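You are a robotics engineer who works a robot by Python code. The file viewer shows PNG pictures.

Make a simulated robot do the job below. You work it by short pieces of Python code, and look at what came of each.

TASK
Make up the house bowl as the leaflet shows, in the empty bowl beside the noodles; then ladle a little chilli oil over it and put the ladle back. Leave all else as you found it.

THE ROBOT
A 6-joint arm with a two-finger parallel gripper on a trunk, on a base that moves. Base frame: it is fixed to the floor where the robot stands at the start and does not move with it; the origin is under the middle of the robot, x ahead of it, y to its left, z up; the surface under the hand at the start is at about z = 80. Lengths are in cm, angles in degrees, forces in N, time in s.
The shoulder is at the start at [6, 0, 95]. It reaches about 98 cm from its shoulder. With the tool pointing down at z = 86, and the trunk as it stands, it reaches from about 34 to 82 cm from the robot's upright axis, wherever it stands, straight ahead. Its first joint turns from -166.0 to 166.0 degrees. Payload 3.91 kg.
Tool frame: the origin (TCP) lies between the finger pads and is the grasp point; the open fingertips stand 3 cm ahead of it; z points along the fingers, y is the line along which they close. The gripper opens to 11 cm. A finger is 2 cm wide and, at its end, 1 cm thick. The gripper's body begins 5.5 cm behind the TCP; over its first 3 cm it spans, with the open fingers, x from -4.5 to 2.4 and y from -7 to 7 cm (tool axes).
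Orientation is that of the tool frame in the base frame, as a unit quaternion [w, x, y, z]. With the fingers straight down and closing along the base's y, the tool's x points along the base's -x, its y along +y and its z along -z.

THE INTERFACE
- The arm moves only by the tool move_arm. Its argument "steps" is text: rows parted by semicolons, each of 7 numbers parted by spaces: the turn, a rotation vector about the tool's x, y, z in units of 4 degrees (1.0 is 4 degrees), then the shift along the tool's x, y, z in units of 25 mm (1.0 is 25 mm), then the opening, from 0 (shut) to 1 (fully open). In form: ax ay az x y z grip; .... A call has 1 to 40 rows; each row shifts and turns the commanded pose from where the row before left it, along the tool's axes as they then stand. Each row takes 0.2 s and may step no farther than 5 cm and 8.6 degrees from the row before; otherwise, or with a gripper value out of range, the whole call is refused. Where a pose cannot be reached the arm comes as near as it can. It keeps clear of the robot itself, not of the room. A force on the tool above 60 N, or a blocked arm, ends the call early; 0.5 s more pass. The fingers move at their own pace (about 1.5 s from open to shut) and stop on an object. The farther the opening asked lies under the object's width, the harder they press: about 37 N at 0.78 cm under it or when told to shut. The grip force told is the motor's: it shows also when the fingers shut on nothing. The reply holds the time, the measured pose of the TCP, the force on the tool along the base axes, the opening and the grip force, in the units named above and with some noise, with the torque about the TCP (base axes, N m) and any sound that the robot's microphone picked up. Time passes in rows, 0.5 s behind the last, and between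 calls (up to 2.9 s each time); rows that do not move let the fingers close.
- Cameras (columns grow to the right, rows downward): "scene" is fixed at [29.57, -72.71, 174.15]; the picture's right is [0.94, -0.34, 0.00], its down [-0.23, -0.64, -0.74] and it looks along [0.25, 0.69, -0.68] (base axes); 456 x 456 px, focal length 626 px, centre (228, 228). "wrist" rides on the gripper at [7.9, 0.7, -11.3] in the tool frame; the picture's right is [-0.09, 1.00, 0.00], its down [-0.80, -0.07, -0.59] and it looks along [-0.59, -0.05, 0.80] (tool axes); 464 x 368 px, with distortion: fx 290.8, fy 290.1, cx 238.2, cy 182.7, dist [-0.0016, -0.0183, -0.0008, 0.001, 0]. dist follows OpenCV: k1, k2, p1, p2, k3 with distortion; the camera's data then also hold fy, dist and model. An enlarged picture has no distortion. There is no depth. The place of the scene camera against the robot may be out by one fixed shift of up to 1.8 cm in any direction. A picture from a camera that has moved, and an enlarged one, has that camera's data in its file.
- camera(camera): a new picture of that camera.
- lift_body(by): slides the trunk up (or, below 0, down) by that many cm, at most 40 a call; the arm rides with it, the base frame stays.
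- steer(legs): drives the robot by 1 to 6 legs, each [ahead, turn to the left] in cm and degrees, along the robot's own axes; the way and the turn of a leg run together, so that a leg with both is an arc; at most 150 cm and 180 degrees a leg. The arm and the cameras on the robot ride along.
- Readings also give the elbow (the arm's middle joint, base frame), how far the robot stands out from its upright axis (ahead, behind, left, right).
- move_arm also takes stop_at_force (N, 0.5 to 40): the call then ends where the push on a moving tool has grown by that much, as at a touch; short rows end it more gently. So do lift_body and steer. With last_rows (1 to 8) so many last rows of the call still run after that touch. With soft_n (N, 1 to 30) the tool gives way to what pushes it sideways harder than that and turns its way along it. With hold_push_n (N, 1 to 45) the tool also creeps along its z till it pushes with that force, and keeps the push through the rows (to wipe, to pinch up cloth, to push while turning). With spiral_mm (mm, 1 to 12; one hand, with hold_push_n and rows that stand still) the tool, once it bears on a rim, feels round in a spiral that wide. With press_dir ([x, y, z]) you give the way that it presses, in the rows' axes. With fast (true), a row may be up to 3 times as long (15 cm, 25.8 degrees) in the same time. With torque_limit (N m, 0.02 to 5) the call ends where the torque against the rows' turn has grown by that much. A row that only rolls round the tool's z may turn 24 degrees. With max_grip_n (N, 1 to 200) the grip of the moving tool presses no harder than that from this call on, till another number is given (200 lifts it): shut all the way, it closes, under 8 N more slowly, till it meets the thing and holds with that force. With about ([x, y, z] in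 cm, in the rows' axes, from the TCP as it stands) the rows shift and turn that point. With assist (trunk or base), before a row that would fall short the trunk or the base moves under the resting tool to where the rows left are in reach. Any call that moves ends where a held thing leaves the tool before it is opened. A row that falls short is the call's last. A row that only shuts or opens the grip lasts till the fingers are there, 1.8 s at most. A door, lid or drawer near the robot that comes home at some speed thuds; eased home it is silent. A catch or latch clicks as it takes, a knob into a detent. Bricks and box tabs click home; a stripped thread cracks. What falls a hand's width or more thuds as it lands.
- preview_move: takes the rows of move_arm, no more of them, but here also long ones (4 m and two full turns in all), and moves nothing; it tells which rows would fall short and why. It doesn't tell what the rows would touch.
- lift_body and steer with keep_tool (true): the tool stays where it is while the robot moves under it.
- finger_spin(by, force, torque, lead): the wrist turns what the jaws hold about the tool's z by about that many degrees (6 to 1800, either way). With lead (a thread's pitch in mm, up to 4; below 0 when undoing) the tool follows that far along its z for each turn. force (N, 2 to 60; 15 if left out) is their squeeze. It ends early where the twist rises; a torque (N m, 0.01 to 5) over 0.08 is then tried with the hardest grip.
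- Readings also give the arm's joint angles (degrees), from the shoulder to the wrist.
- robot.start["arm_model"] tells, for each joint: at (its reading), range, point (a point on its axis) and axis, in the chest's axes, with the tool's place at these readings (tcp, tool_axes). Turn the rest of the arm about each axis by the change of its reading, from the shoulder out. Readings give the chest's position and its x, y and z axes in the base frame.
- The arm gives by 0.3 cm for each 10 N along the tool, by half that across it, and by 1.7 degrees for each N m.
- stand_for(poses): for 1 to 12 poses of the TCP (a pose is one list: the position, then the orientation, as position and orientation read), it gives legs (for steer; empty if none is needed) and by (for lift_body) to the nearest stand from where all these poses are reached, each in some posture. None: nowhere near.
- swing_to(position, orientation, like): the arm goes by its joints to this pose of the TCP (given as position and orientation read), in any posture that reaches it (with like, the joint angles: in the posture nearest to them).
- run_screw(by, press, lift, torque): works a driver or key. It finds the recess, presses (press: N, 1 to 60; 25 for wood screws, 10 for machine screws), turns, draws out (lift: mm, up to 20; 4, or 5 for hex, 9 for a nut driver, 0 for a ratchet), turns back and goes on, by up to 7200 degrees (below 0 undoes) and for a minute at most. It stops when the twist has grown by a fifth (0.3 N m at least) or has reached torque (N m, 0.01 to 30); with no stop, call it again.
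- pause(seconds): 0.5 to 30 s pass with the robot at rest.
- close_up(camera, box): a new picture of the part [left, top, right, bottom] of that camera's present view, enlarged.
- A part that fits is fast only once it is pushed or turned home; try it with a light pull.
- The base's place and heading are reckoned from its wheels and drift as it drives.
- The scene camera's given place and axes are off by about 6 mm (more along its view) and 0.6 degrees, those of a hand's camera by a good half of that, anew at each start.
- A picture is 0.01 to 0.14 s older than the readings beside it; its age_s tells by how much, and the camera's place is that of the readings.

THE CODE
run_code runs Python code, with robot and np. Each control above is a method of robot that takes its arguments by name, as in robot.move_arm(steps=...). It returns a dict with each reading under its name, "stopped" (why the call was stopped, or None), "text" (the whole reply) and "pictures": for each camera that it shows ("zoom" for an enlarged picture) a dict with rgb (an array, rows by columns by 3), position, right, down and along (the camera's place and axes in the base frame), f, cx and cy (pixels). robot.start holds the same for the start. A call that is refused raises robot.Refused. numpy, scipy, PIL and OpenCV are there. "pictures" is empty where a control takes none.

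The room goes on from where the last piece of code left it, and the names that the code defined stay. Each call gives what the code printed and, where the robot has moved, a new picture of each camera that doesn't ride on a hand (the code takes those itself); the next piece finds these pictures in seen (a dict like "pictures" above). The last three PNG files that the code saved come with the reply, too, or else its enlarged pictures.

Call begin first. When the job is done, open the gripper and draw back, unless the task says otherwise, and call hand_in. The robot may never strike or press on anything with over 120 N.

Request:
begin()

```text
The code runs in /workdir/runs/start0.
time_s: 0.0
position: [31.86, 28.78, 106.71]
orientation: [0.001, 0.0, 1.0, 0.0]
wrist_force: [0.7, 0.1, 0.4]
torque: [0.02, -0.02, -0.02]
opening: 11.02
finger_force: 0.1
joint angles: [-48.1, -2.0, 0.0, 110.1, 0.0, 71.9, 48.1]
elbow: [7.76, 1.69, 135.09]
trunk travel left (down, up): [-37.5, 23.5]
robot x, y, heading: [-0.17, 0.12, 0.0]
stands out: [37.3, 26.0, 35.8, 26.3]
chest position: [-0.07, 0.03, 95.04]
chest axes: [[1.0, 0.0, 0.0], [0.0, 1.0, 0.0], [0.0, 0.0, 1.0]]
at 0 s; pictures: scene
```

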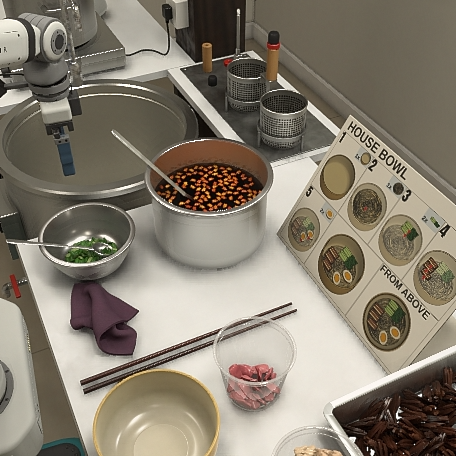

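```python
from PIL import Image
print(robot.start.keys())
print(robot.start['arm_model'])
def save(p,name,s=1):
    im=Image.fromarray(p['rgb'])
    if s!=1: im=im.resize((int(im.width*s),int(im.height*s)),Image.LANCZOS)
    im.save(name)
r=robot.close_up(camera='scene',box=[270,105,456,385])
print(r['text']); p=r['pictures']['zoom']; print(p['rgb'].shape); save(p,'a.png',2)
r=robot.camera(camera='wrist'); print(r['text']); save(r['pictures']['wrist'],'b.png',2)
print({k:v for k,v in r['pictures']['wrist'].items() if k!='rgb'})
r=robot.camera(camera='scene');save(r['pictures']['scene'],'c.png',2)
```

```text
dict_keys(['stopped', 'text', 'time_s', 'position', 'orientation', 'wrist_force', 'torque', 'opening', 'finger_force', 'joint angles', 'elbow', 'trunk travel left (down, up)', 'robot x, y, heading', 'stands out', 'chest position', 'chest axes', 'pictures', 'arm_model'])
{'at': [-48.11, -2.03, 0.0, 110.14, 0.0, 71.89, 48.11], 'range': [[-164.0, 164.0], [-84.0, 118.0], [0.0, 0.0], [2.0, 147.0], [-164.0, 164.0], [-115.0, 115.0], [-172.0, 172.0]], 'point': [[6.0, 0.0, -15.98], [6.0, 0.0, 0.02], [5.71, -0.32, 12.01], [7.57, 1.75, 40.12], [15.87, 11.0, 40.04], [31.84, 28.8, 32.22], [31.84, 28.8, 25.22]], 'axis': [[0.0, 0.0, -1.0], [-0.7444, 0.6677, 0.0], [0.0, 0.0, 0.0], [-0.7444, 0.6677, 0.0], [0.6346, 0.7076, -0.3108], [-0.7444, 0.6677, 0.0], [0.0001, 0.0, -1.0]], 'slides': [False, False, False, False, False, False, False], 'tcp': [31.84, 28.81, 11.72], 'tool_axes': [[-1.0, -0.0001, -0.0001], [-0.0001, 1.0, 0.0], [0.0001, 0.0, -1.0]]}
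1.63 times; it has an f, cx and cy of its own
(456, 456, 3)
taken
{'position': array([ 23.93,  29.58, 117.88]), 'right': array([8.86e-02, 9.96e-01, 8.00e-04]), 'down': array([ 0.8005, -0.0716,  0.595 ]), 'along': array([ 0.5928, -0.0521, -0.8037]), 'f': 290.8, 'cx': 238.2, 'cy': 182.7, 'fy': 290.1, 'dist': array([-0.0016, -0.0183, -0.0008,  0.001 ,  0.    ]), 'model': 'radial', 'age_s': 0.053}
at 0 s; pictures: a.png, b.png, c.png
```

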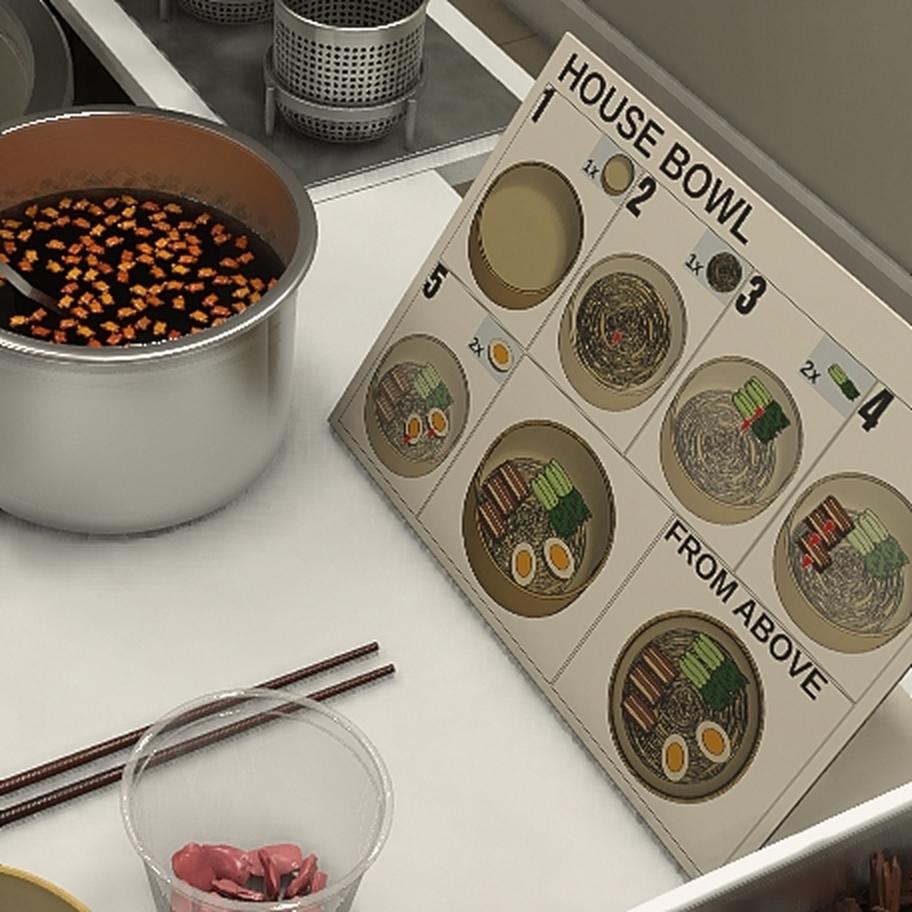

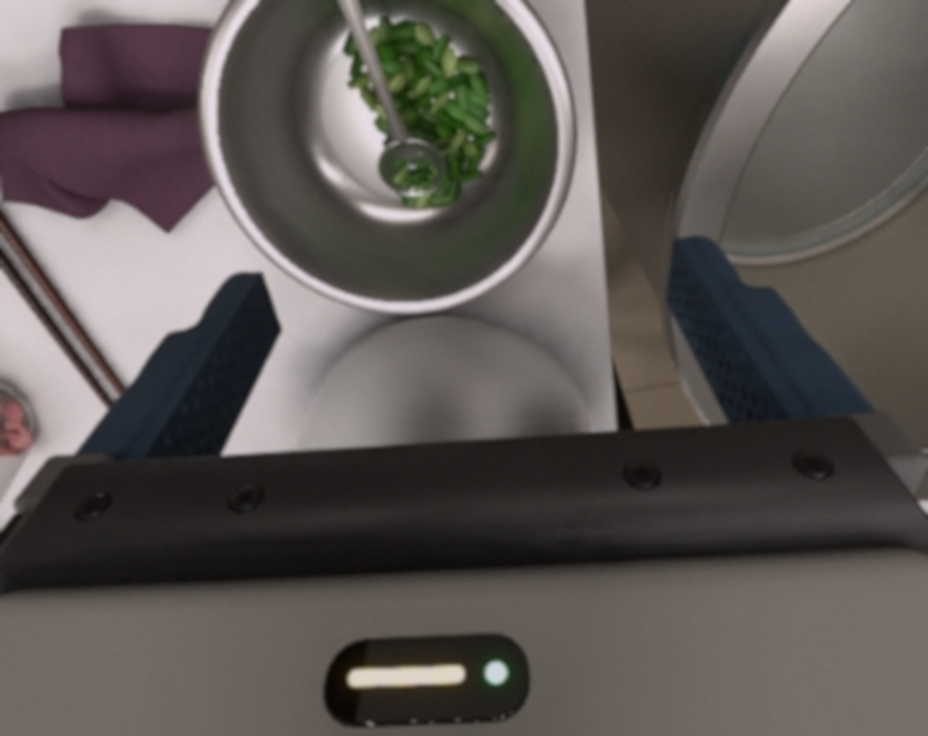

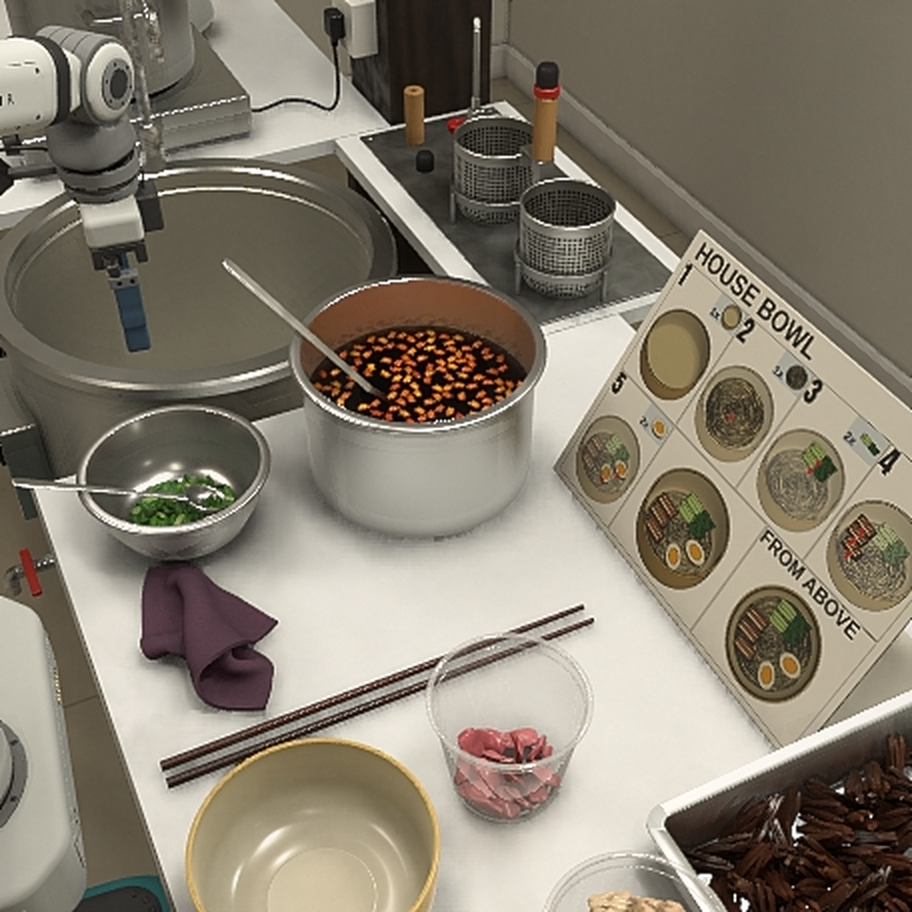

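```python
for n,b in zip('abc',[[275,110,395,230],[356,170,456,290],[310,230,430,360]]):
    r=robot.close_up(camera='scene',box=b)
    save(r['pictures']['zoom'],n+'.png',2)
```

```text
at 0 s; pictures: a.png, b.png, c.png
```

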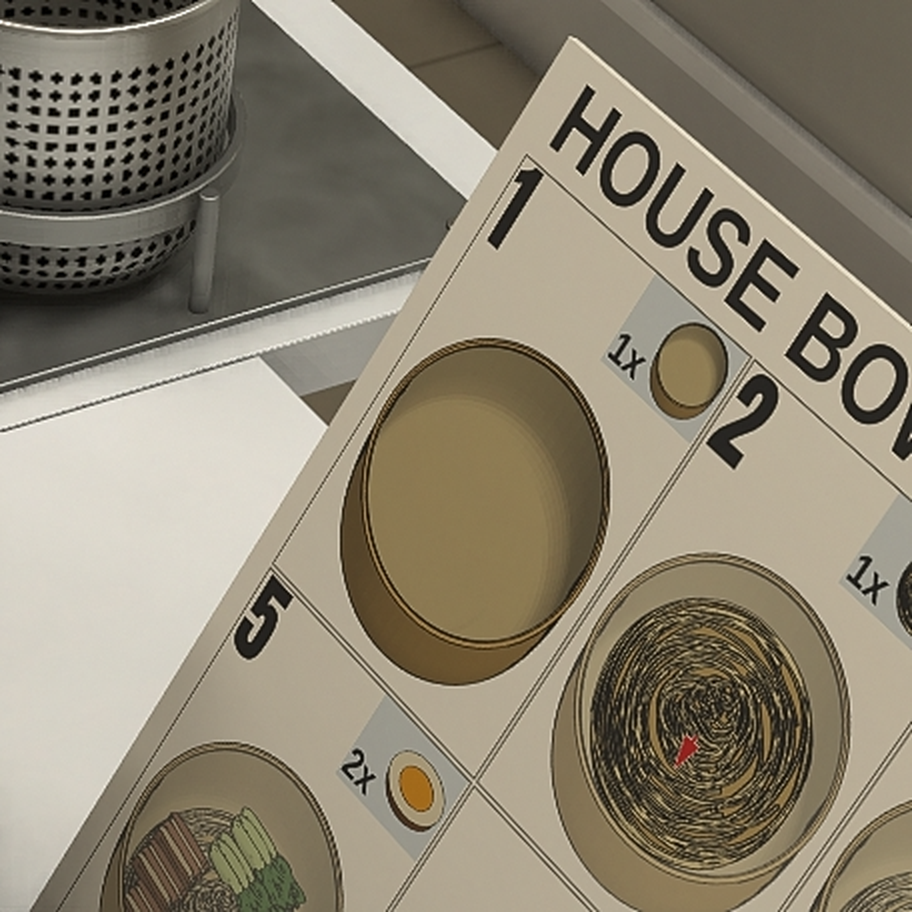

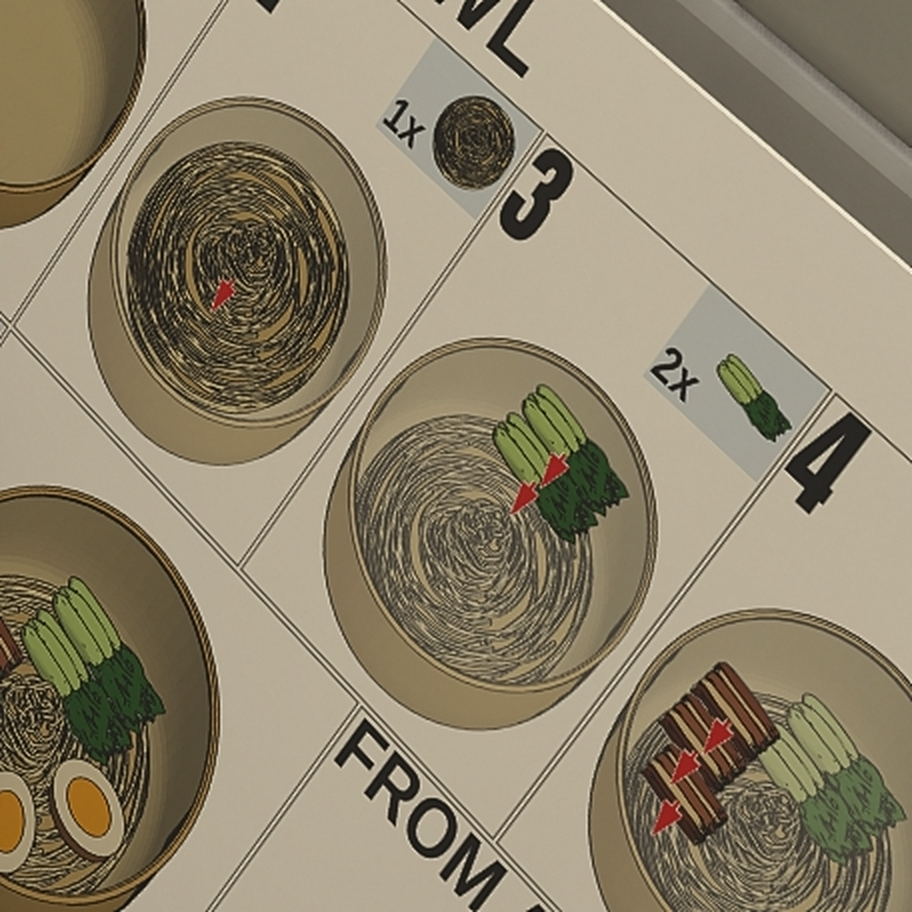

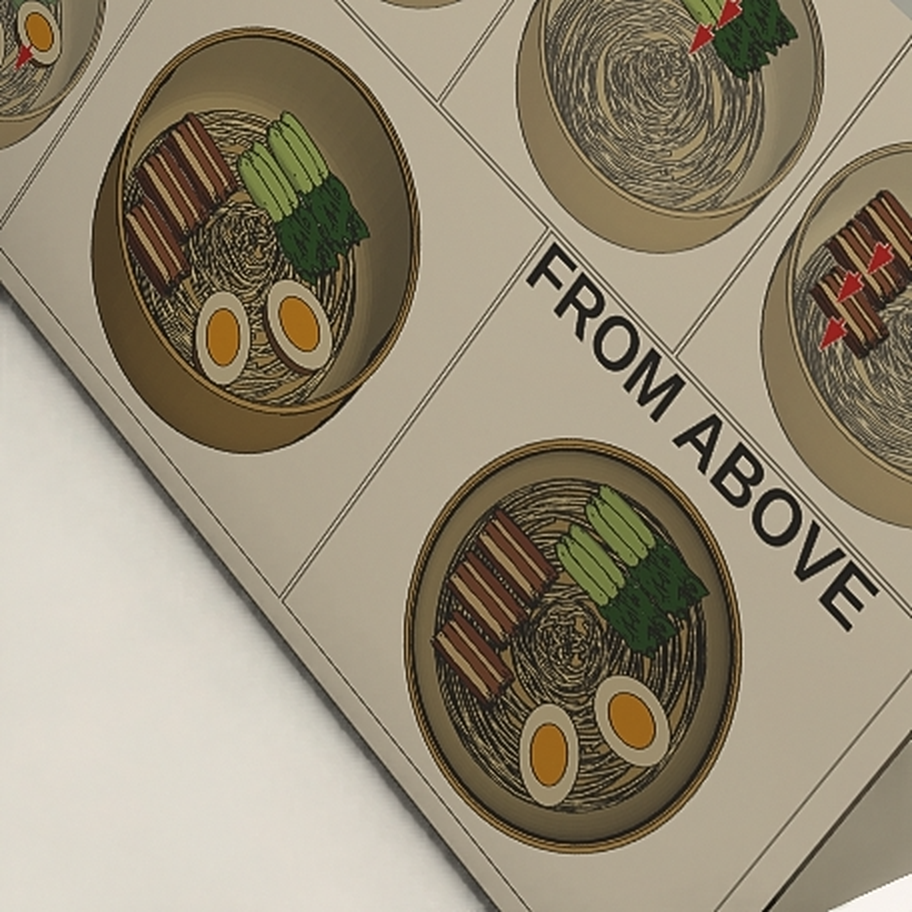

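```python
import cv2
from scipy.spatial.transform import Rotation as Rot, Slerp
np.set_printoptions(precision=2,suppress=True)
def q2R(q): return Rot.from_quat([q[1],q[2],q[3],q[0]]).as_matrix()
def R2q(R):
    x,y,z,w=Rot.from_matrix(R).as_quat(); return [float(w),float(x),float(y),float(z)]
def ray(p,u,v):
    if p.get('dist') is not None and np.any(p.get('dist')):
        K=np.array([[p['f'],0,p['cx']],[0,p.get('fy',p['f']),p['cy']],[0,0,1]])
        a,b=cv2.undistortPoints(np.array([[[u,v]]],float),K,np.array(p['dist']))[0,0]
    else:
        a,b=(u-p['cx'])/p['f'],(v-p['cy'])/p.get('fy',p['f'])
    d=np.array(p['along'])+a*np.array(p['right'])+b*np.array(p['down'])
    return d/np.linalg.norm(d)
def onz(p,u,v,z):
    d=ray(p,u,v); o=np.array(p['position']); return o+d*(z-o[2])/d[2]
def proj(p,X):
    X=np.atleast_2d(np.array(X,float))-np.array(p['position'])
    c=np.stack([X@np.array(p['right']),X@np.array(p['down']),X@np.array(p['along'])],1)
    K=np.array([[p['f'],0,p['cx']],[0,p.get('fy',p['f']),p['cy']],[0,0,1]])
    dist=np.array(p['dist']) if p.get('dist') is not None else np.zeros(5)
    return cv2.projectPoints(c,np.zeros(3),np.zeros(3),K,dist)[0][:,0].squeeze()
def tri(obs):
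    A=np.zeros((3,3));b=np.zeros(3)
    for p,u,v in obs:
        d=ray(p,u,v);M=np.eye(3)-np.outer(d,d);A+=M;b+=M@np.array(p['position'])
    X=np.linalg.solve(A,b)
    res=[np.linalg.norm(np.cross(X-np.array(p['position']),ray(p,u,v))) for p,u,v in obs]
    return X,np.array(res)
S0=robot.camera(camera='scene')['pictures']['scene']
print({k:v for k,v in S0.items() if k!='rgb'})
for n,u,v,z in [('edge near',14,240,80),('edge near2',85,455,80),('back corner',311,158,80),('bowl',157,428,87),('pot',209,175,96),('leaf bl',278,235,80),('leaf br',390,375,80),('ladle end',113,131,105),('tray',328,405,88)]:
    print(n,onz(S0,u,v,z))
print(robot.pause(seconds=0.5)['text'])
```

```text
{'position': array([ 29.57, -72.71, 174.15]), 'right': array([ 0.94, -0.34,  0.  ]), 'down': array([-0.23, -0.64, -0.74]), 'along': array([ 0.25,  0.69, -0.68]), 'f': 626.4, 'cx': 228.0, 'cy': 228.0, 'age_s': 0.057}
edge near [19.11 35.93 80.  ]
edge near2 [ 24.73 -18.83  80.  ]
back corner [92.9  41.35 80.  ]
bowl [ 36.21 -22.19  87.  ]
pot [60.13 23.7  96.  ]
leaf bl [73.83 17.95 80.  ]
leaf br [ 78.23 -22.11  80.  ]
ladle end [ 43.33  32.33 105.  ]
tray [ 62.18 -27.96  88.  ]
time_s: 0.5
position: [31.86, 28.78, 106.71]
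orientation: [0.001, 0.0, 1.0, 0.0]
wrist_force: [0.4, 0.1, -0.5]
mean force: [0.14, 0.16, -0.12]
torque: [0.02, 0.03, -0.01]
opening: 11.02
finger_force: 0.2
joint angles: [-48.1, -2.0, 0.0, 110.1, 0.0, 71.9, 48.1]
elbow: [7.76, 1.69, 135.09]
trunk travel left (down, up): [-37.5, 23.5]
robot x, y, heading: [-0.17, 0.12, 0.0]
stands out: [37.3, 26.0, 35.8, 26.3]
chest position: [-0.07, 0.03, 95.04]
chest axes: [[1.0, 0.0, 0.0], [0.0, 1.0, 0.0], [0.0, 0.0, 1.0]]
at 1 s; pictures: scene
```

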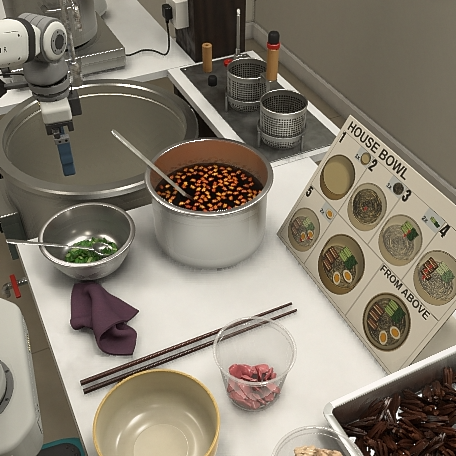

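```python
ST={'r':robot.pause(seconds=0.5),'g':1.0}
def pose():
    r=ST['r']; return np.array(r['position'],float), q2R(r['orientation'])
def brief(r):
    ks=['position','orientation','wrist_force','mean force','torque','opening','finger_force','joint angles','stopped']
    print(' | '.join(f"{k}: {r[k]}" for k in ks if k in r))
    for l in r['text'].split('\n'):
        if l.split(':')[0] not in ('time_s','position','orientation','wrist_force','mean force','torque','opening','finger_force','joint angles','elbow','trunk travel left (down, up)','robot x, y, heading','stands out','chest position','chest axes'): print('  >>',l)
def mkrows(path,p0,R0,g):
    rows=[];p,R=p0,R0
    for it in path:
        pn,Rn=it[0],it[1]; gg=it[2] if len(it)>2 else g
        w=Rot.from_matrix(R.T@Rn).as_rotvec(degrees=True)/4
        s=R.T@(pn-p)/2.5
        rows.append(' '.join(f'{v:.4f}' for v in [*w,*s,gg])); p,R=pn,Rn
    return rows
def interp(p0,R0,p1,R1,step=3.0,astep=6.0,ease=True):
    p1=np.array(p1,float)
    ang=np.degrees(Rot.from_matrix(R0.T@R1).magnitude()); d=np.linalg.norm(p1-p0)
    n=int(max(1,np.ceil(d/step),np.ceil(ang/astep)))
    if ease and n>=3:
        w=np.ones(n+2); w[0]=w[-1]=0.3; w[1]=w[-2]=0.7; ts=np.cumsum(w)/w.sum()
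    else: ts=np.arange(1,n+1)/n
    sl=Slerp([0,1],Rot.from_matrix([R0,R1]))
    return [(p0+(p1-p0)*t, sl(min(t,1)).as_matrix()) for t in ts]
def runrows(rows,quiet=False,**kw):
    for i in range(0,len(rows),40):
        r=robot.move_arm(steps='; '.join(rows[i:i+40]),**kw); ST['r']=r
        if r['stopped']: break
    if not quiet or r['stopped']: brief(r)
    return r
def go(p1,R1=None,g=None,step=3.0,astep=6.0,quiet=False,ease=True,**kw):
    p0,R0=pose()
    if R1 is None: R1=R0
    if g is not None: ST['g']=g
    return runrows(mkrows(interp(p0,R0,p1,R1,step,astep,ease),p0,R0,ST['g']),quiet,**kw)
def prev(p1,R1):
    p0,R0=pose()
    r=robot.preview_move(steps='; '.join(mkrows(interp(p0,R0,p1,R1,8,15,False),p0,R0,ST['g'])))
    print(r['text'])
RD=np.diag([-1.,1,-1])
def Rz(a): return Rot.from_euler('z',a,degrees=True).as_matrix()
def Ry(a): return Rot.from_euler('y',a,degrees=True).as_matrix()
def Rx(a): return Rot.from_euler('x',a,degrees=True).as_matrix()
def TD(yaw=0,tilt=0):
    # tool down; yaw about base z; tilt>0: fingers lean toward the camera side (tool +x)
    return Rz(yaw)@RD@Ry(tilt)
def wr(name=None,s=2,flip=False):
    p=robot.camera(camera='wrist')['pictures']['wrist']
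    if name: save(p,name,s)
    return p
print(TD(0,20))
r=robot.lift_body(by=15); ST['r']=r; brief(r)
prev([45,-25,125],TD(0,15))
```

```text
[[-0.94  0.   -0.34]
 [ 0.    1.    0.  ]
 [ 0.34  0.   -0.94]]
position: [31.69, 28.86, 121.6] | orientation: [0.001, 0.0, 1.0, 0.0] | wrist_force: [-0.3, 0.6, 0.4] | torque: [0.0, 0.0, -0.01] | opening: 11.02 | finger_force: 0.0 | joint angles: [-48.1, -2.1, 0.0, 110.0, 0.0, 72.0, 48.1] | stopped: None
every row is in reach
at 3 s; pictures: scene
```

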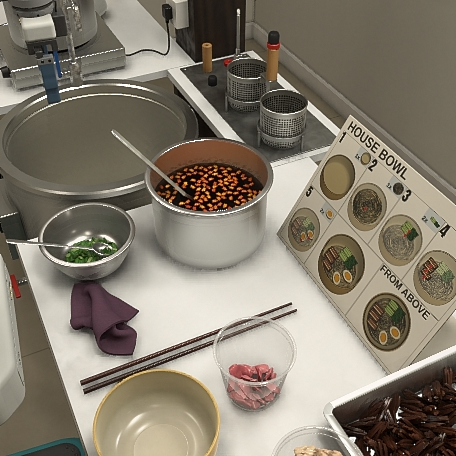

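```python
go([42,0,125],TD(0,0),step=4)
W1=wr('a.png')
go([42,-35,125],TD(0,0),step=4)
W2=wr('b.png')
```

```text
position: [42.19, 0.04, 125.0] | orientation: [0.001, 0.0, 1.0, 0.001] | wrist_force: [0.2, 0.1, 0.4] | torque: [-0.01, -0.01, 0.01] | opening: 11.02 | finger_force: 0.1 | joint angles: [0.1, -6.5, 0.0, 109.4, 0.1, 77.1, -0.1] | stopped: None
  >> joints allow a turn about the tool's z of: [170.0, -170.0]
position: [41.86, -34.98, 124.98] | orientation: [0.001, 0.0, 1.0, 0.001] | wrist_force: [-1.3, 0.8, -0.2] | torque: [0.04, 0.01, 0.0] | opening: 11.02 | finger_force: 0.1 | joint angles: [44.2, 13.6, 0.0, 85.9, 0.0, 80.5, -44.3] | stopped: None
  >> joints allow a turn about the tool's z of: [210.0, -120.0]
at 8 s; pictures: scene, a.png, b.png
```

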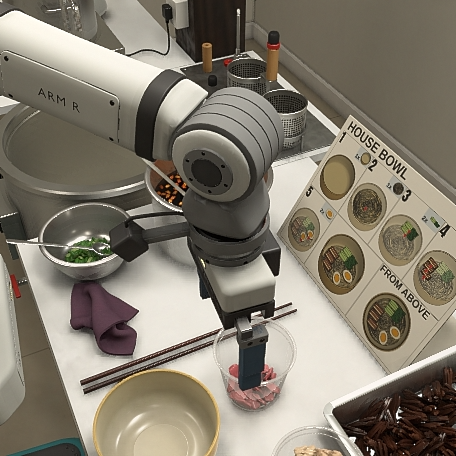

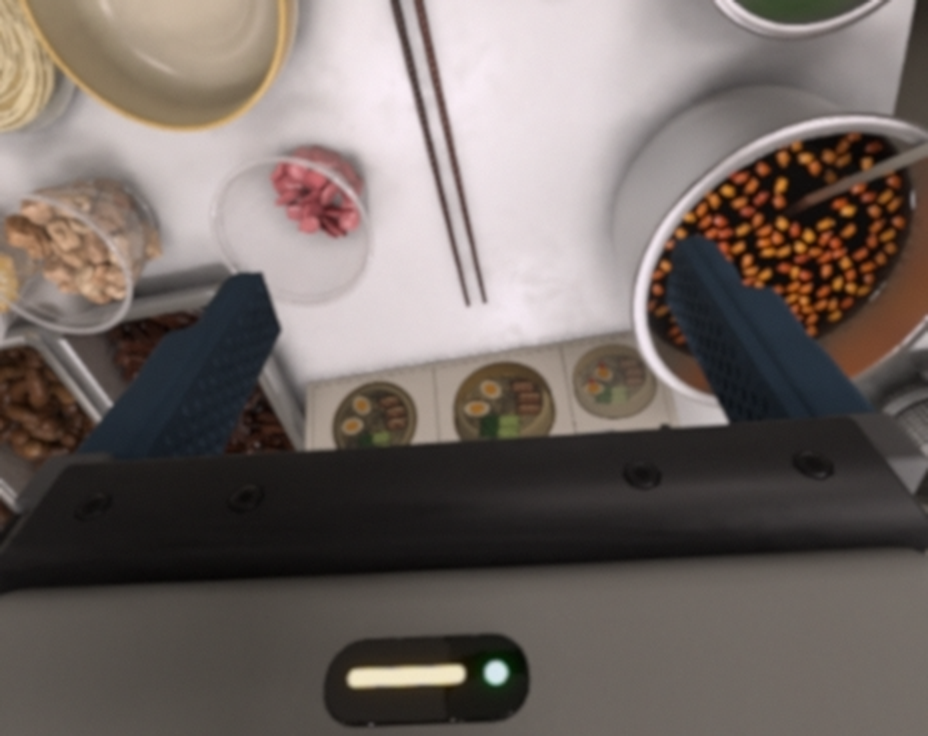

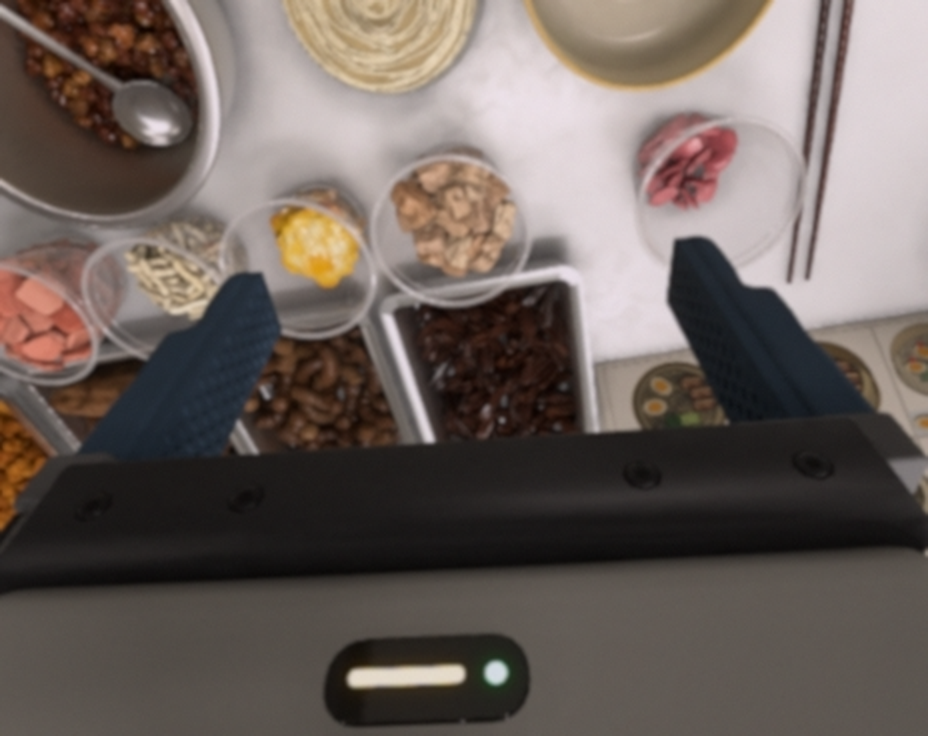

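```python
go([33,-38,128],TD(0,20),step=4)
W3=wr('a.png')
prev([33,-70,128],TD(0,15))
go([33,-68,128],TD(0,15),step=4)
W4=wr('b.png')
```

```text
position: [33.33, -38.15, 128.26] | orientation: [-0.176, 0.0, 0.984, -0.003] | wrist_force: [-0.2, 0.7, 0.3] | torque: [0.0, -0.04, 0.0] | opening: 11.02 | finger_force: 0.0 | joint angles: [47.9, 15.1, 0.0, 80.8, -15.3, 97.6, -48.2] | stopped: None
  >> joints allow a turn about the tool's z of: [220.0, -120.0]
would fall short: row 3, 4 (row 3: joint 5 at its end (1 is at the shoulder); short by 2.7 cm and 0.0 degrees; no clear posture reaches the last pose from here; with assist the robot looks for a place from which the rows are in reach)
position: [32.64, -59.1, 128.06] | orientation: [-0.144, 0.002, 0.99, -0.001] | wrist_force: [-0.3, -0.3, -0.1] | torque: [-0.02, -0.03, -0.02] | opening: 11.02 | finger_force: 0.0 | joint angles: [61.2, 51.0, 0.0, 20.6, -16.2, 115.5, -67.1] | stopped: None
  >> out of reach, approached as far as the arm can: row 7 (row 7: joint 5 at its end (1 is at the shoulder); short by 1.4 cm and 0.0 degrees)
  >> joints allow a turn about the tool's z of: [240.0, -100.0]
at 12 s; pictures: scene, a.png, b.png
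```

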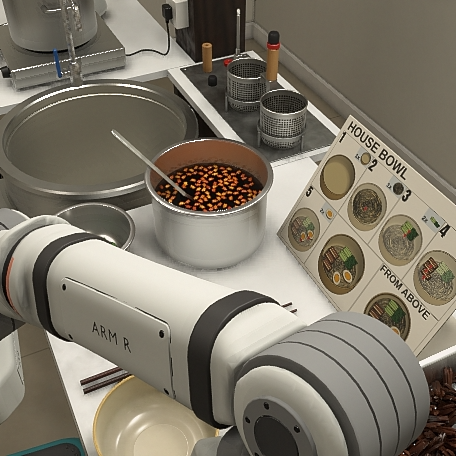

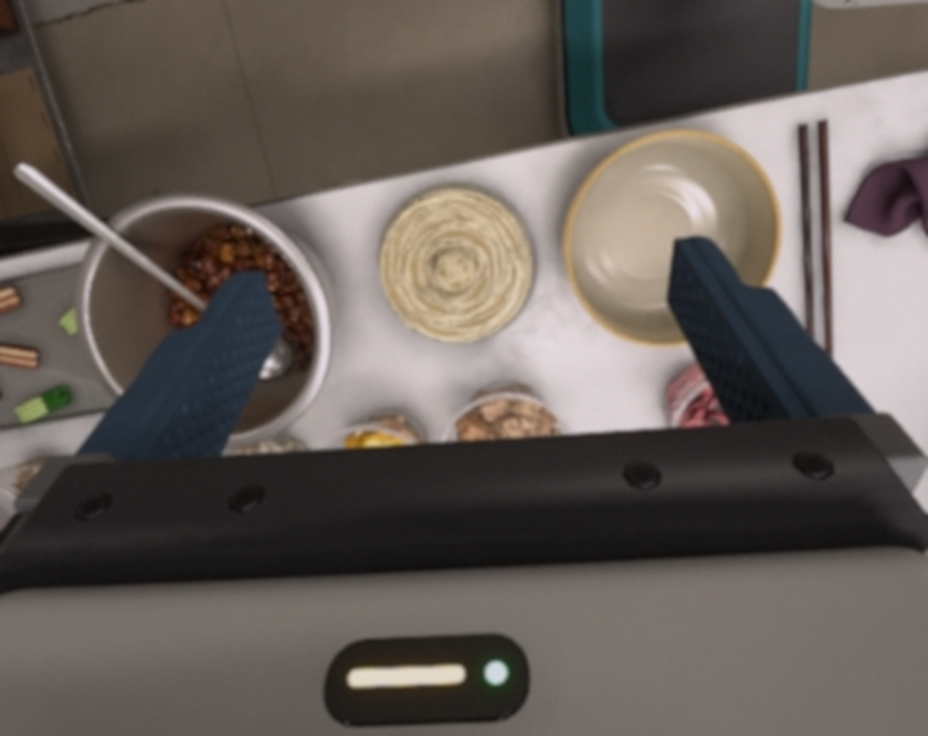

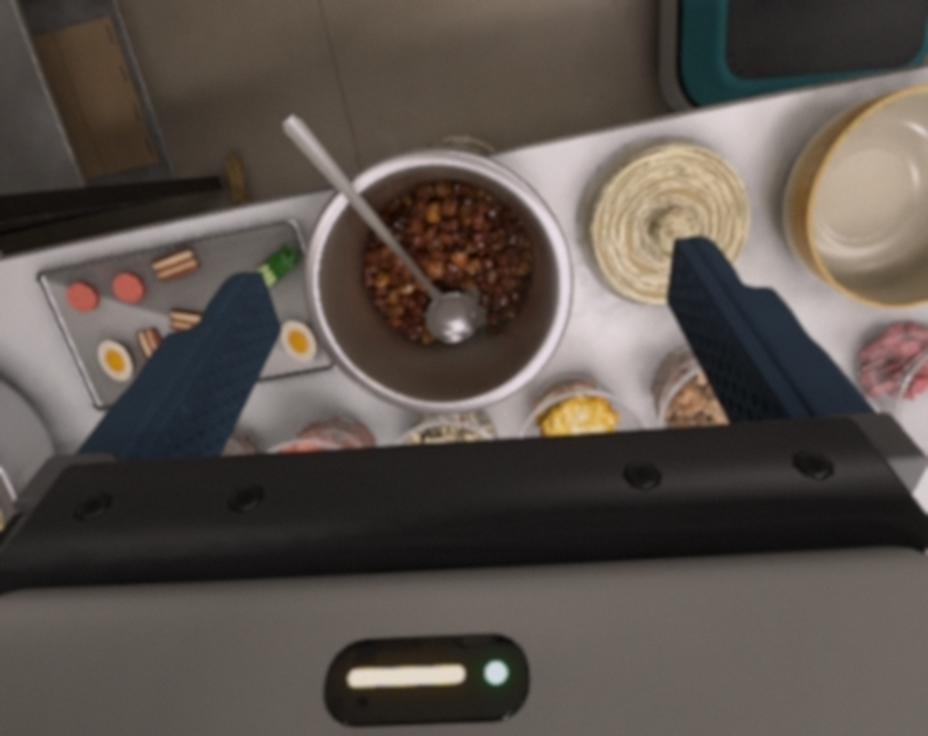

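```python
def zoom(box,name=None,s=2,cam='wrist'):
    p=robot.close_up(camera=cam,box=[int(b) for b in box])['pictures']['zoom']
    if name: save(p,name,s)
    return p
Z=zoom([10,80,190,230],'a.png')
print(Z['rgb'].shape,{k:v for k,v in Z.items() if k!='rgb'})
Z2=zoom([270,40,460,190],'b.png')
for n,u,v,z in [('tray1',40,275,81),('tray2',297,220,81),('tray3',330,365,81),('tray4',100,405,81),('egg',115,360,82),('egg2',297,342,82),('noodle',670,222,83),('pot',440,278,95),('edge',0,262,80),('edge',900,72,80),('spoon',290,122,100)]:
    print(n,onz(W4,u/2,v/2,z))
print(tri([(W3,457/2,265/2),(W4,672/2,226/2)]))
print(tri([(W3,20/2,170/2),(W4,290/2,122/2)]))
print(ST['r']['text'])
```

```text
(374, 464, 3) {'position': array([ 28.23, -58.29, 140.97]), 'right': array([ 0.09,  1.  , -0.03]), 'down': array([ 0.94, -0.07,  0.34]), 'along': array([ 0.34, -0.06, -0.94]), 'f': 714.4, 'cx': 575.4, 'cy': 255.6, 'age_s': 0.026}
tray1 [  35.97 -107.75   81.  ]
tray2 [ 32.74 -78.78  81.  ]
tray3 [ 48.54 -78.13  81.  ]
tray4 [  51.38 -105.84   81.  ]
egg [  45.8  -101.61   82.  ]
egg2 [ 45.32 -80.91  82.  ]
noodle [ 35.85 -41.94  83.  ]
pot [ 37.14 -63.36  95.  ]
edge [  34.31 -112.67   80.  ]
edge [ 24.16 -20.08  80.  ]
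spoon [ 25.05 -71.54 100.  ]
(array([ 36.02, -41.88,  83.52]), array([0.16, 0.16]))
(array([ 24.91, -72.07,  98.37]), array([0.01, 0.01]))
time_s: 12.0
position: [32.64, -59.1, 128.06]
orientation: [-0.144, 0.002, 0.99, -0.001]
wrist_force: [-0.3, -0.3, -0.1]
torque: [-0.02, -0.03, -0.02]
opening: 11.02
finger_force: 0.0
joint angles: [61.2, 51.0, 0.0, 20.6, -16.2, 115.5, -67.1]
elbow: [21.95, -29.45, 132.3]
out of reach, approached as far as the arm can: row 7 (row 7: joint 5 at its end (1 is at the shoulder); short by 1.4 cm and 0.0 degrees)
joints allow a turn about the tool's z of: [240.0, -100.0]
trunk travel left (down, up): [-52.5, 8.5]
robot x, y, heading: [-0.17, 0.12, 0.0]
stands out: [44.4, 26.0, 26.3, 66.1]
chest position: [0.0, 0.03, 110.11]
chest axes: [[1.0, 0.0, 0.0002], [0.0, 1.0, -0.0004], [-0.0002, 0.0004, 1.0]]
at 12 s; pictures: a.png, b.png
```

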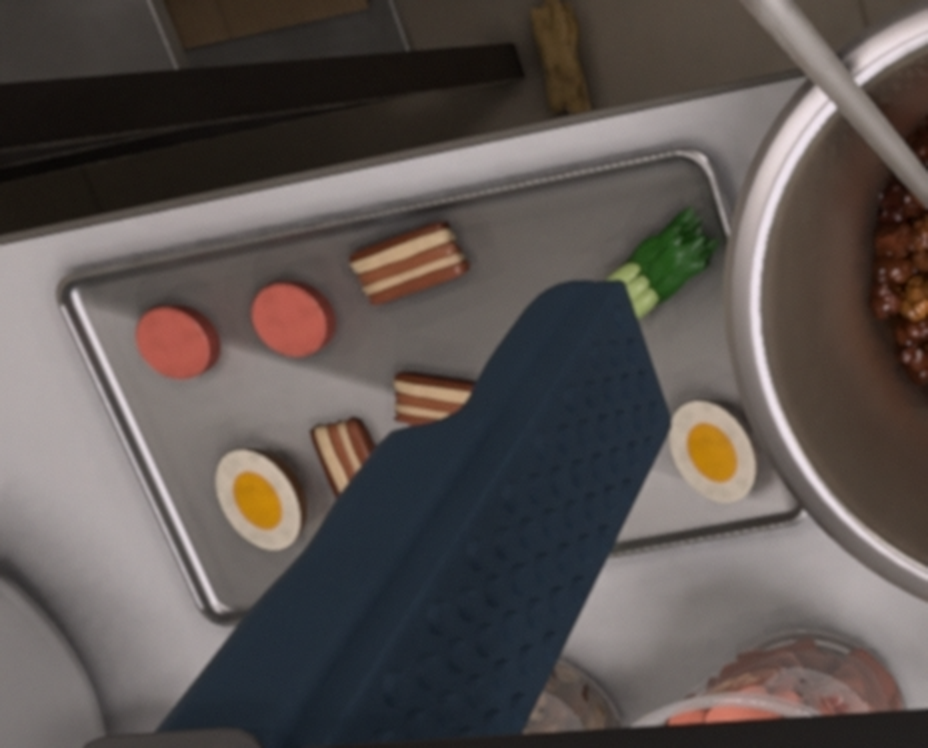

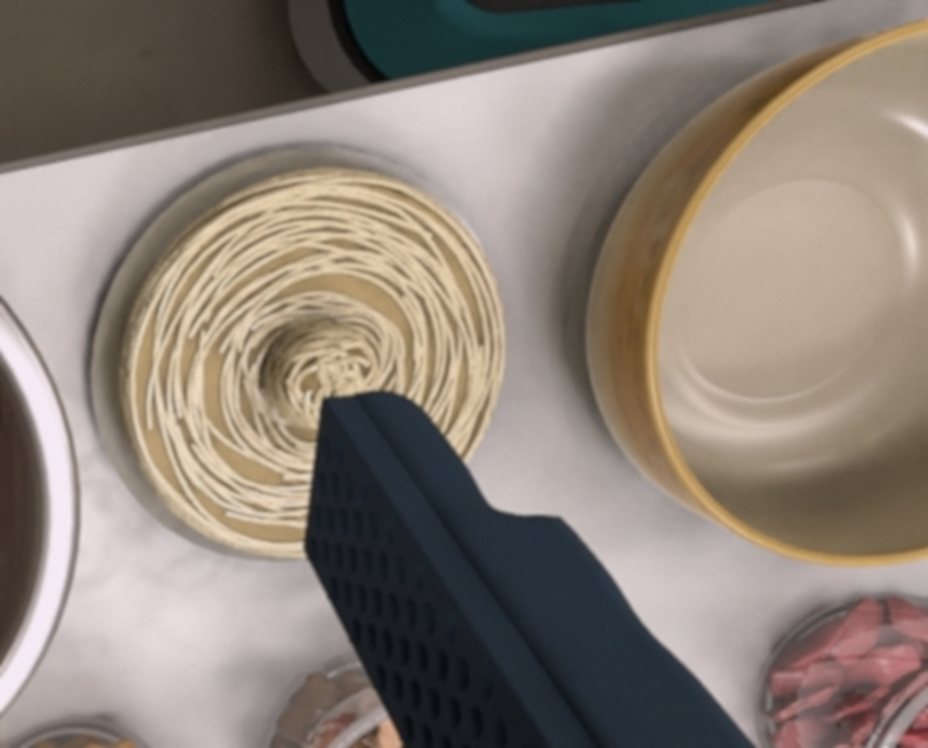

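```python
def wrf(name,s=2):
    p=wr(); Image.fromarray(p['rgb'][:240][::-1,::-1]).resize((int(464*s),int(240*s)),Image.LANCZOS).save(name); return p
go([15,-50,130],TD(-90,0),step=4)
V1=wrf('a.png')
go([10,-55,135],TD(-90,-30),step=4)
V2=wrf('b.png')
go([10,-50,135],TD(-150,-25),step=4)
V3=wrf('c.png')
```

```text
position: [14.84, -49.91, 129.62] | orientation: [0.001, 0.707, 0.708, -0.001] | wrist_force: [0.4, 1.5, -0.3] | torque: [0.02, 0.04, 0.0] | opening: 11.02 | finger_force: 0.0 | joint angles: [79.9, 14.4, 0.0, 77.9, 0.0, 87.5, 10.0] | stopped: None
  >> joints allow a turn about the tool's z of: [160.0, -180.0]
position: [10.11, -55.16, 135.23] | orientation: [0.185, 0.682, 0.685, -0.18] | wrist_force: [0.4, 0.3, 0.8] | torque: [-0.03, 0.04, 0.01] | opening: 11.02 | finger_force: 0.1 | joint angles: [84.9, 6.2, 0.0, 84.2, -2.4, 59.7, 5.5] | stopped: None
  >> joints allow a turn about the tool's z of: [160.0, -170.0]
position: [10.24, -49.94, 134.85] | orientation: [0.057, 0.944, 0.249, -0.211] | wrist_force: [-0.2, 0.3, 0.5] | torque: [-0.02, 0.0, -0.01] | opening: 11.02 | finger_force: 0.0 | joint angles: [75.6, 9.3, 0.0, 79.6, -24.3, 84.5, 75.7] | stopped: None
  >> joints allow a turn about the tool's z of: [90.0, -240.0]
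at 21 s; pictures: scene, a.png, b.png, c.png
```

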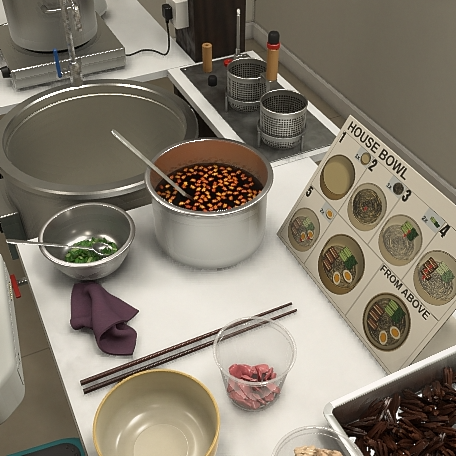

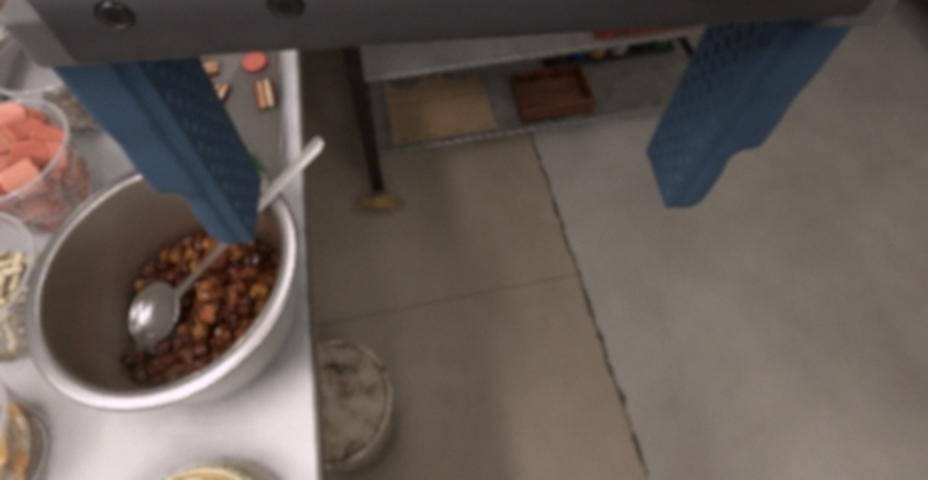

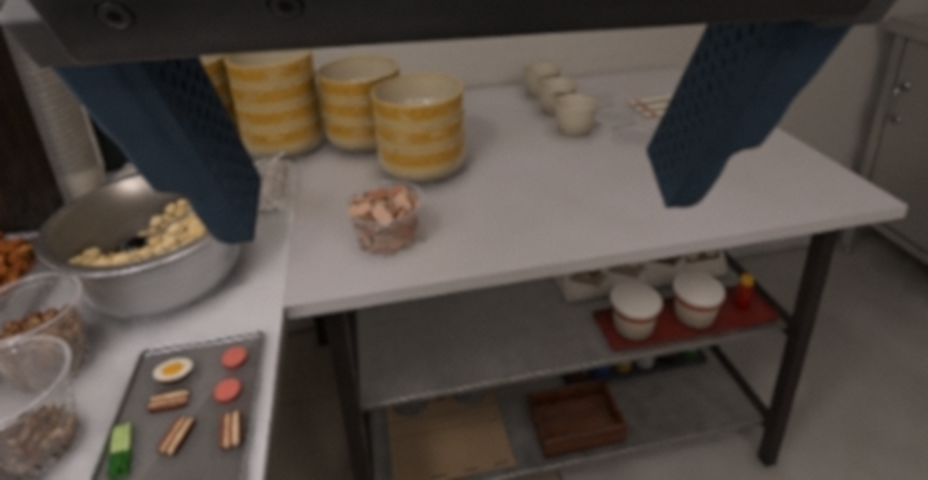

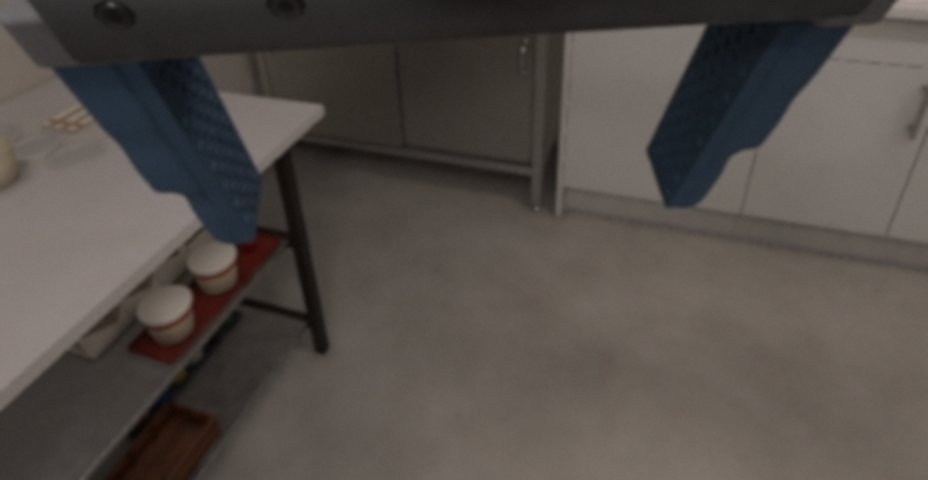

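```python
for n,p,u,v,z in [('bucket',V1,355,405,20),('bucket edge',V1,395,405,20),('bucket edge0',V1,395,405,0),('leg',V1,378,195,0),('table edge',V2,290,308,80),('table edge2',V2,905,208,80),('leg2',V2,767,463,0),('cab',V3,558,215,0),('cab',V3,920,268,0)]:
    print(n,onz(p,463-u/2,239-v/2,z))
go([2,-45,130],TD(-180,10),step=4)
V4=wrf('a.png')
go([10,-45,130],TD(-90,30),step=4)
V5=wrf('b.png')
print(ST['r']['text'])
```

```text
bucket [ 31.69 -64.78  20.  ]
bucket edge [ 24.18 -64.12  20.  ]
bucket edge0 [ 25.6  -67.74   0.  ]
leg [  28.61 -120.34    0.  ]
table edge [  32.98 -112.51   80.  ]
table edge2 [ -73.42 -124.08   80.  ]
leg2 [ -67.58 -132.99    0.  ]
cab [-154.95  -87.09    0.  ]
cab [-172.78   31.29    0.  ]
position: [1.79, -45.11, 130.07] | orientation: [0.001, 0.996, 0.001, 0.088] | wrist_force: [-0.1, 1.0, 0.4] | torque: [0.04, 0.02, 0.01] | opening: 11.02 | finger_force: 0.1 | joint angles: [99.8, 7.1, 0.0, 87.2, 9.9, 87.4, 79.4] | stopped: None
  >> joints allow a turn about the tool's z of: [90.0, -250.0]
position: [9.66, -44.89, 129.59] | orientation: [-0.174, 0.707, 0.662, 0.177] | wrist_force: [0.0, -0.8, -1.4] | torque: [0.0, -0.01, -0.03] | opening: 11.02 | finger_force: 0.1 | joint angles: [86.6, 20.7, 0.0, 72.9, 3.1, 115.0, 7.8] | stopped: None
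  >> joints allow a turn about the tool's z of: [160.0, -180.0]
time_s: 27.1
position: [9.66, -44.89, 129.59]
orientation: [-0.174, 0.707, 0.662, 0.177]
wrist_force: [0.0, -0.8, -1.4]
torque: [0.0, -0.01, -0.03]
opening: 11.02
finger_force: 0.1
joint angles: [86.6, 20.7, 0.0, 72.9, 3.1, 115.0, 7.8]
elbow: [7.2, -17.92, 146.36]
joints allow a turn about the tool's z of: [160.0, -180.0]
trunk travel left (down, up): [-52.5, 8.5]
robot x, y, heading: [-0.17, 0.12, 0.0]
stands out: [26.0, 26.0, 26.3, 60.3]
chest position: [0.01, -0.01, 110.1]
chest axes: [[1.0, 0.0, 0.0001], [0.0, 1.0, 0.0], [-0.0001, 0.0, 1.0]]
at 27 s; pictures: scene, a.png, b.png
```

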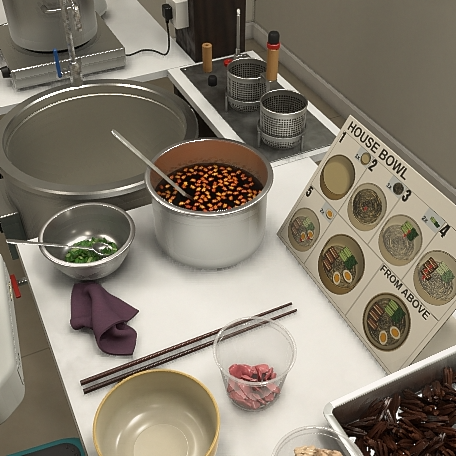

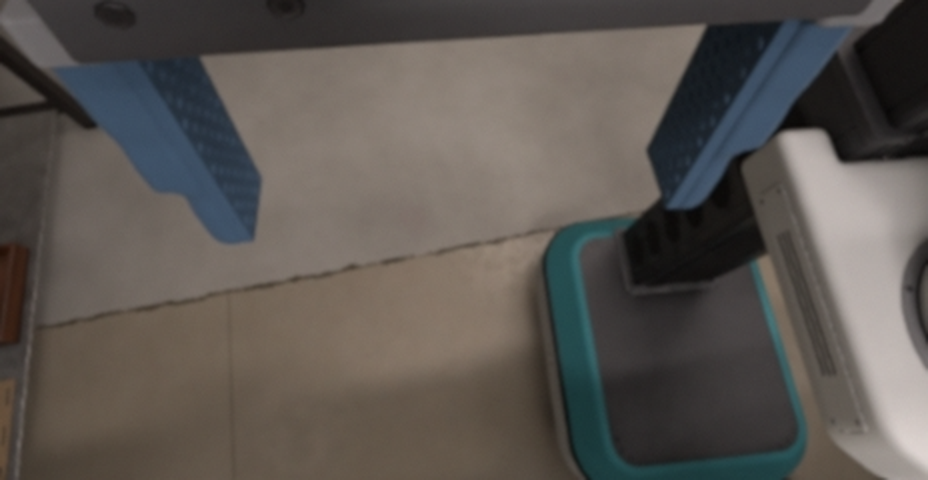

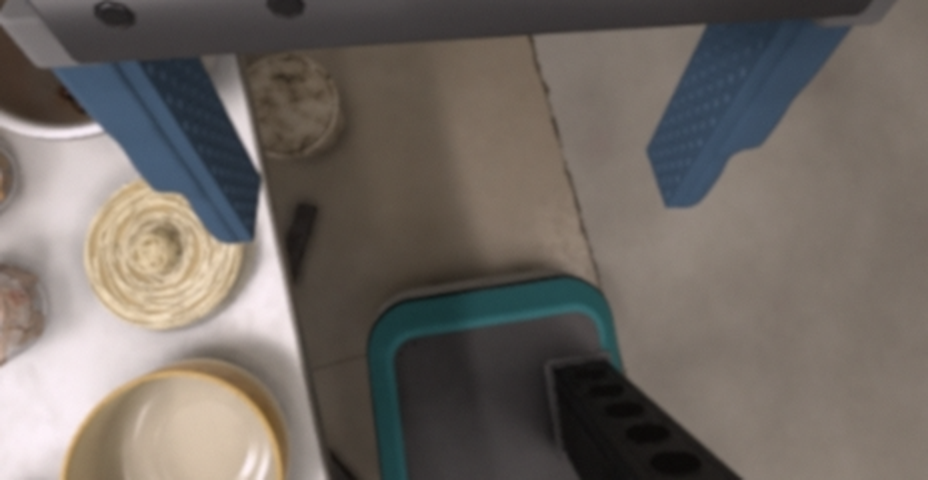

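```python
go([35,-35,128],TD(-30,0),step=4,quiet=True)
go([48,-5,118],TD(5,-28),step=4)
L1=wr('a.png')
```

```text
position: [47.89, -5.17, 118.0] | orientation: [0.243, -0.044, 0.969, 0.008] | wrist_force: [-0.2, 0.2, 0.2] | torque: [0.0, -0.03, 0.04] | opening: 11.02 | finger_force: 0.1 | joint angles: [10.6, -7.6, 0.0, 125.8, 12.2, 35.2, -24.1] | stopped: None
  >> joints allow a turn about the tool's z of: [190.0, -150.0]
at 33 s; pictures: scene, a.png
```

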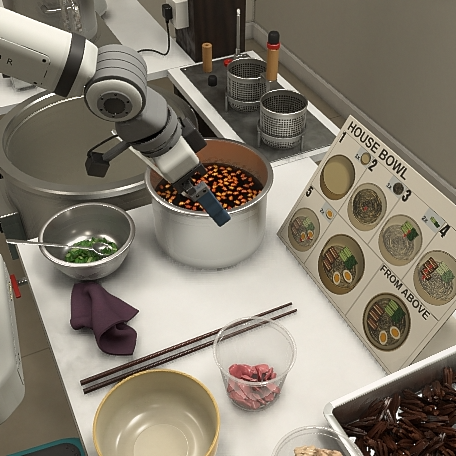

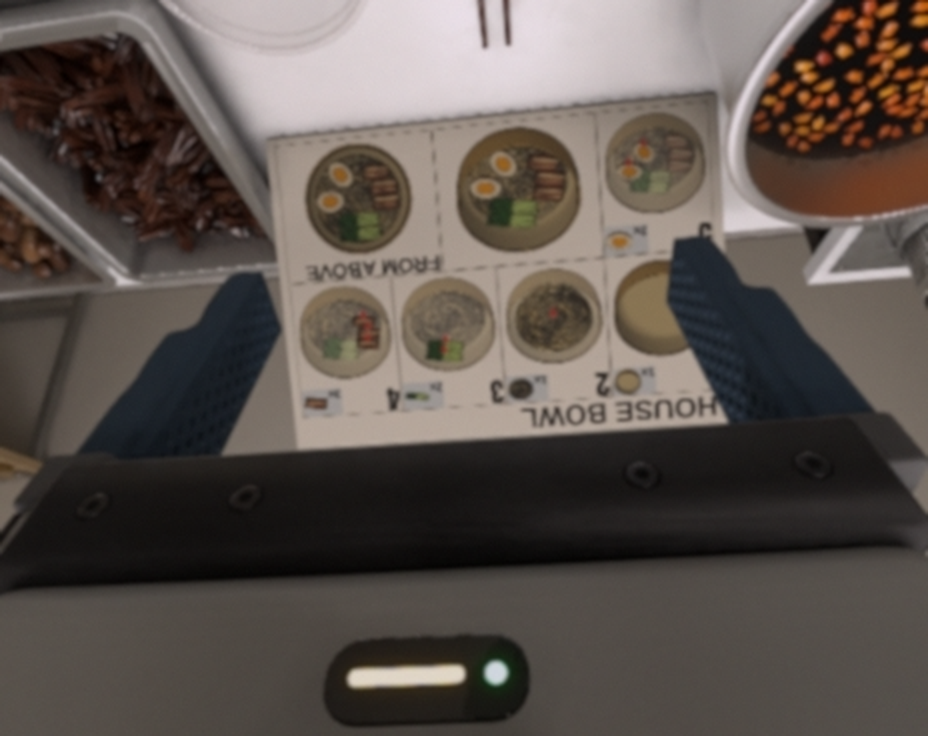

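```python
def zf(box,name,s=2):
    p=zoom(box); im=Image.fromarray(p['rgb'][::-1,::-1]); im.resize((im.width*s,im.height*s),Image.LANCZOS).save(name); return p
LZ=zf([130,40,370,230],'a.png')
LZ2=zf([135,62,225,135],'b.png')
LZ3=zf([140,135,250,220],'c.png')
```

```text
at 33 s; pictures: a.png, b.png, c.png
```

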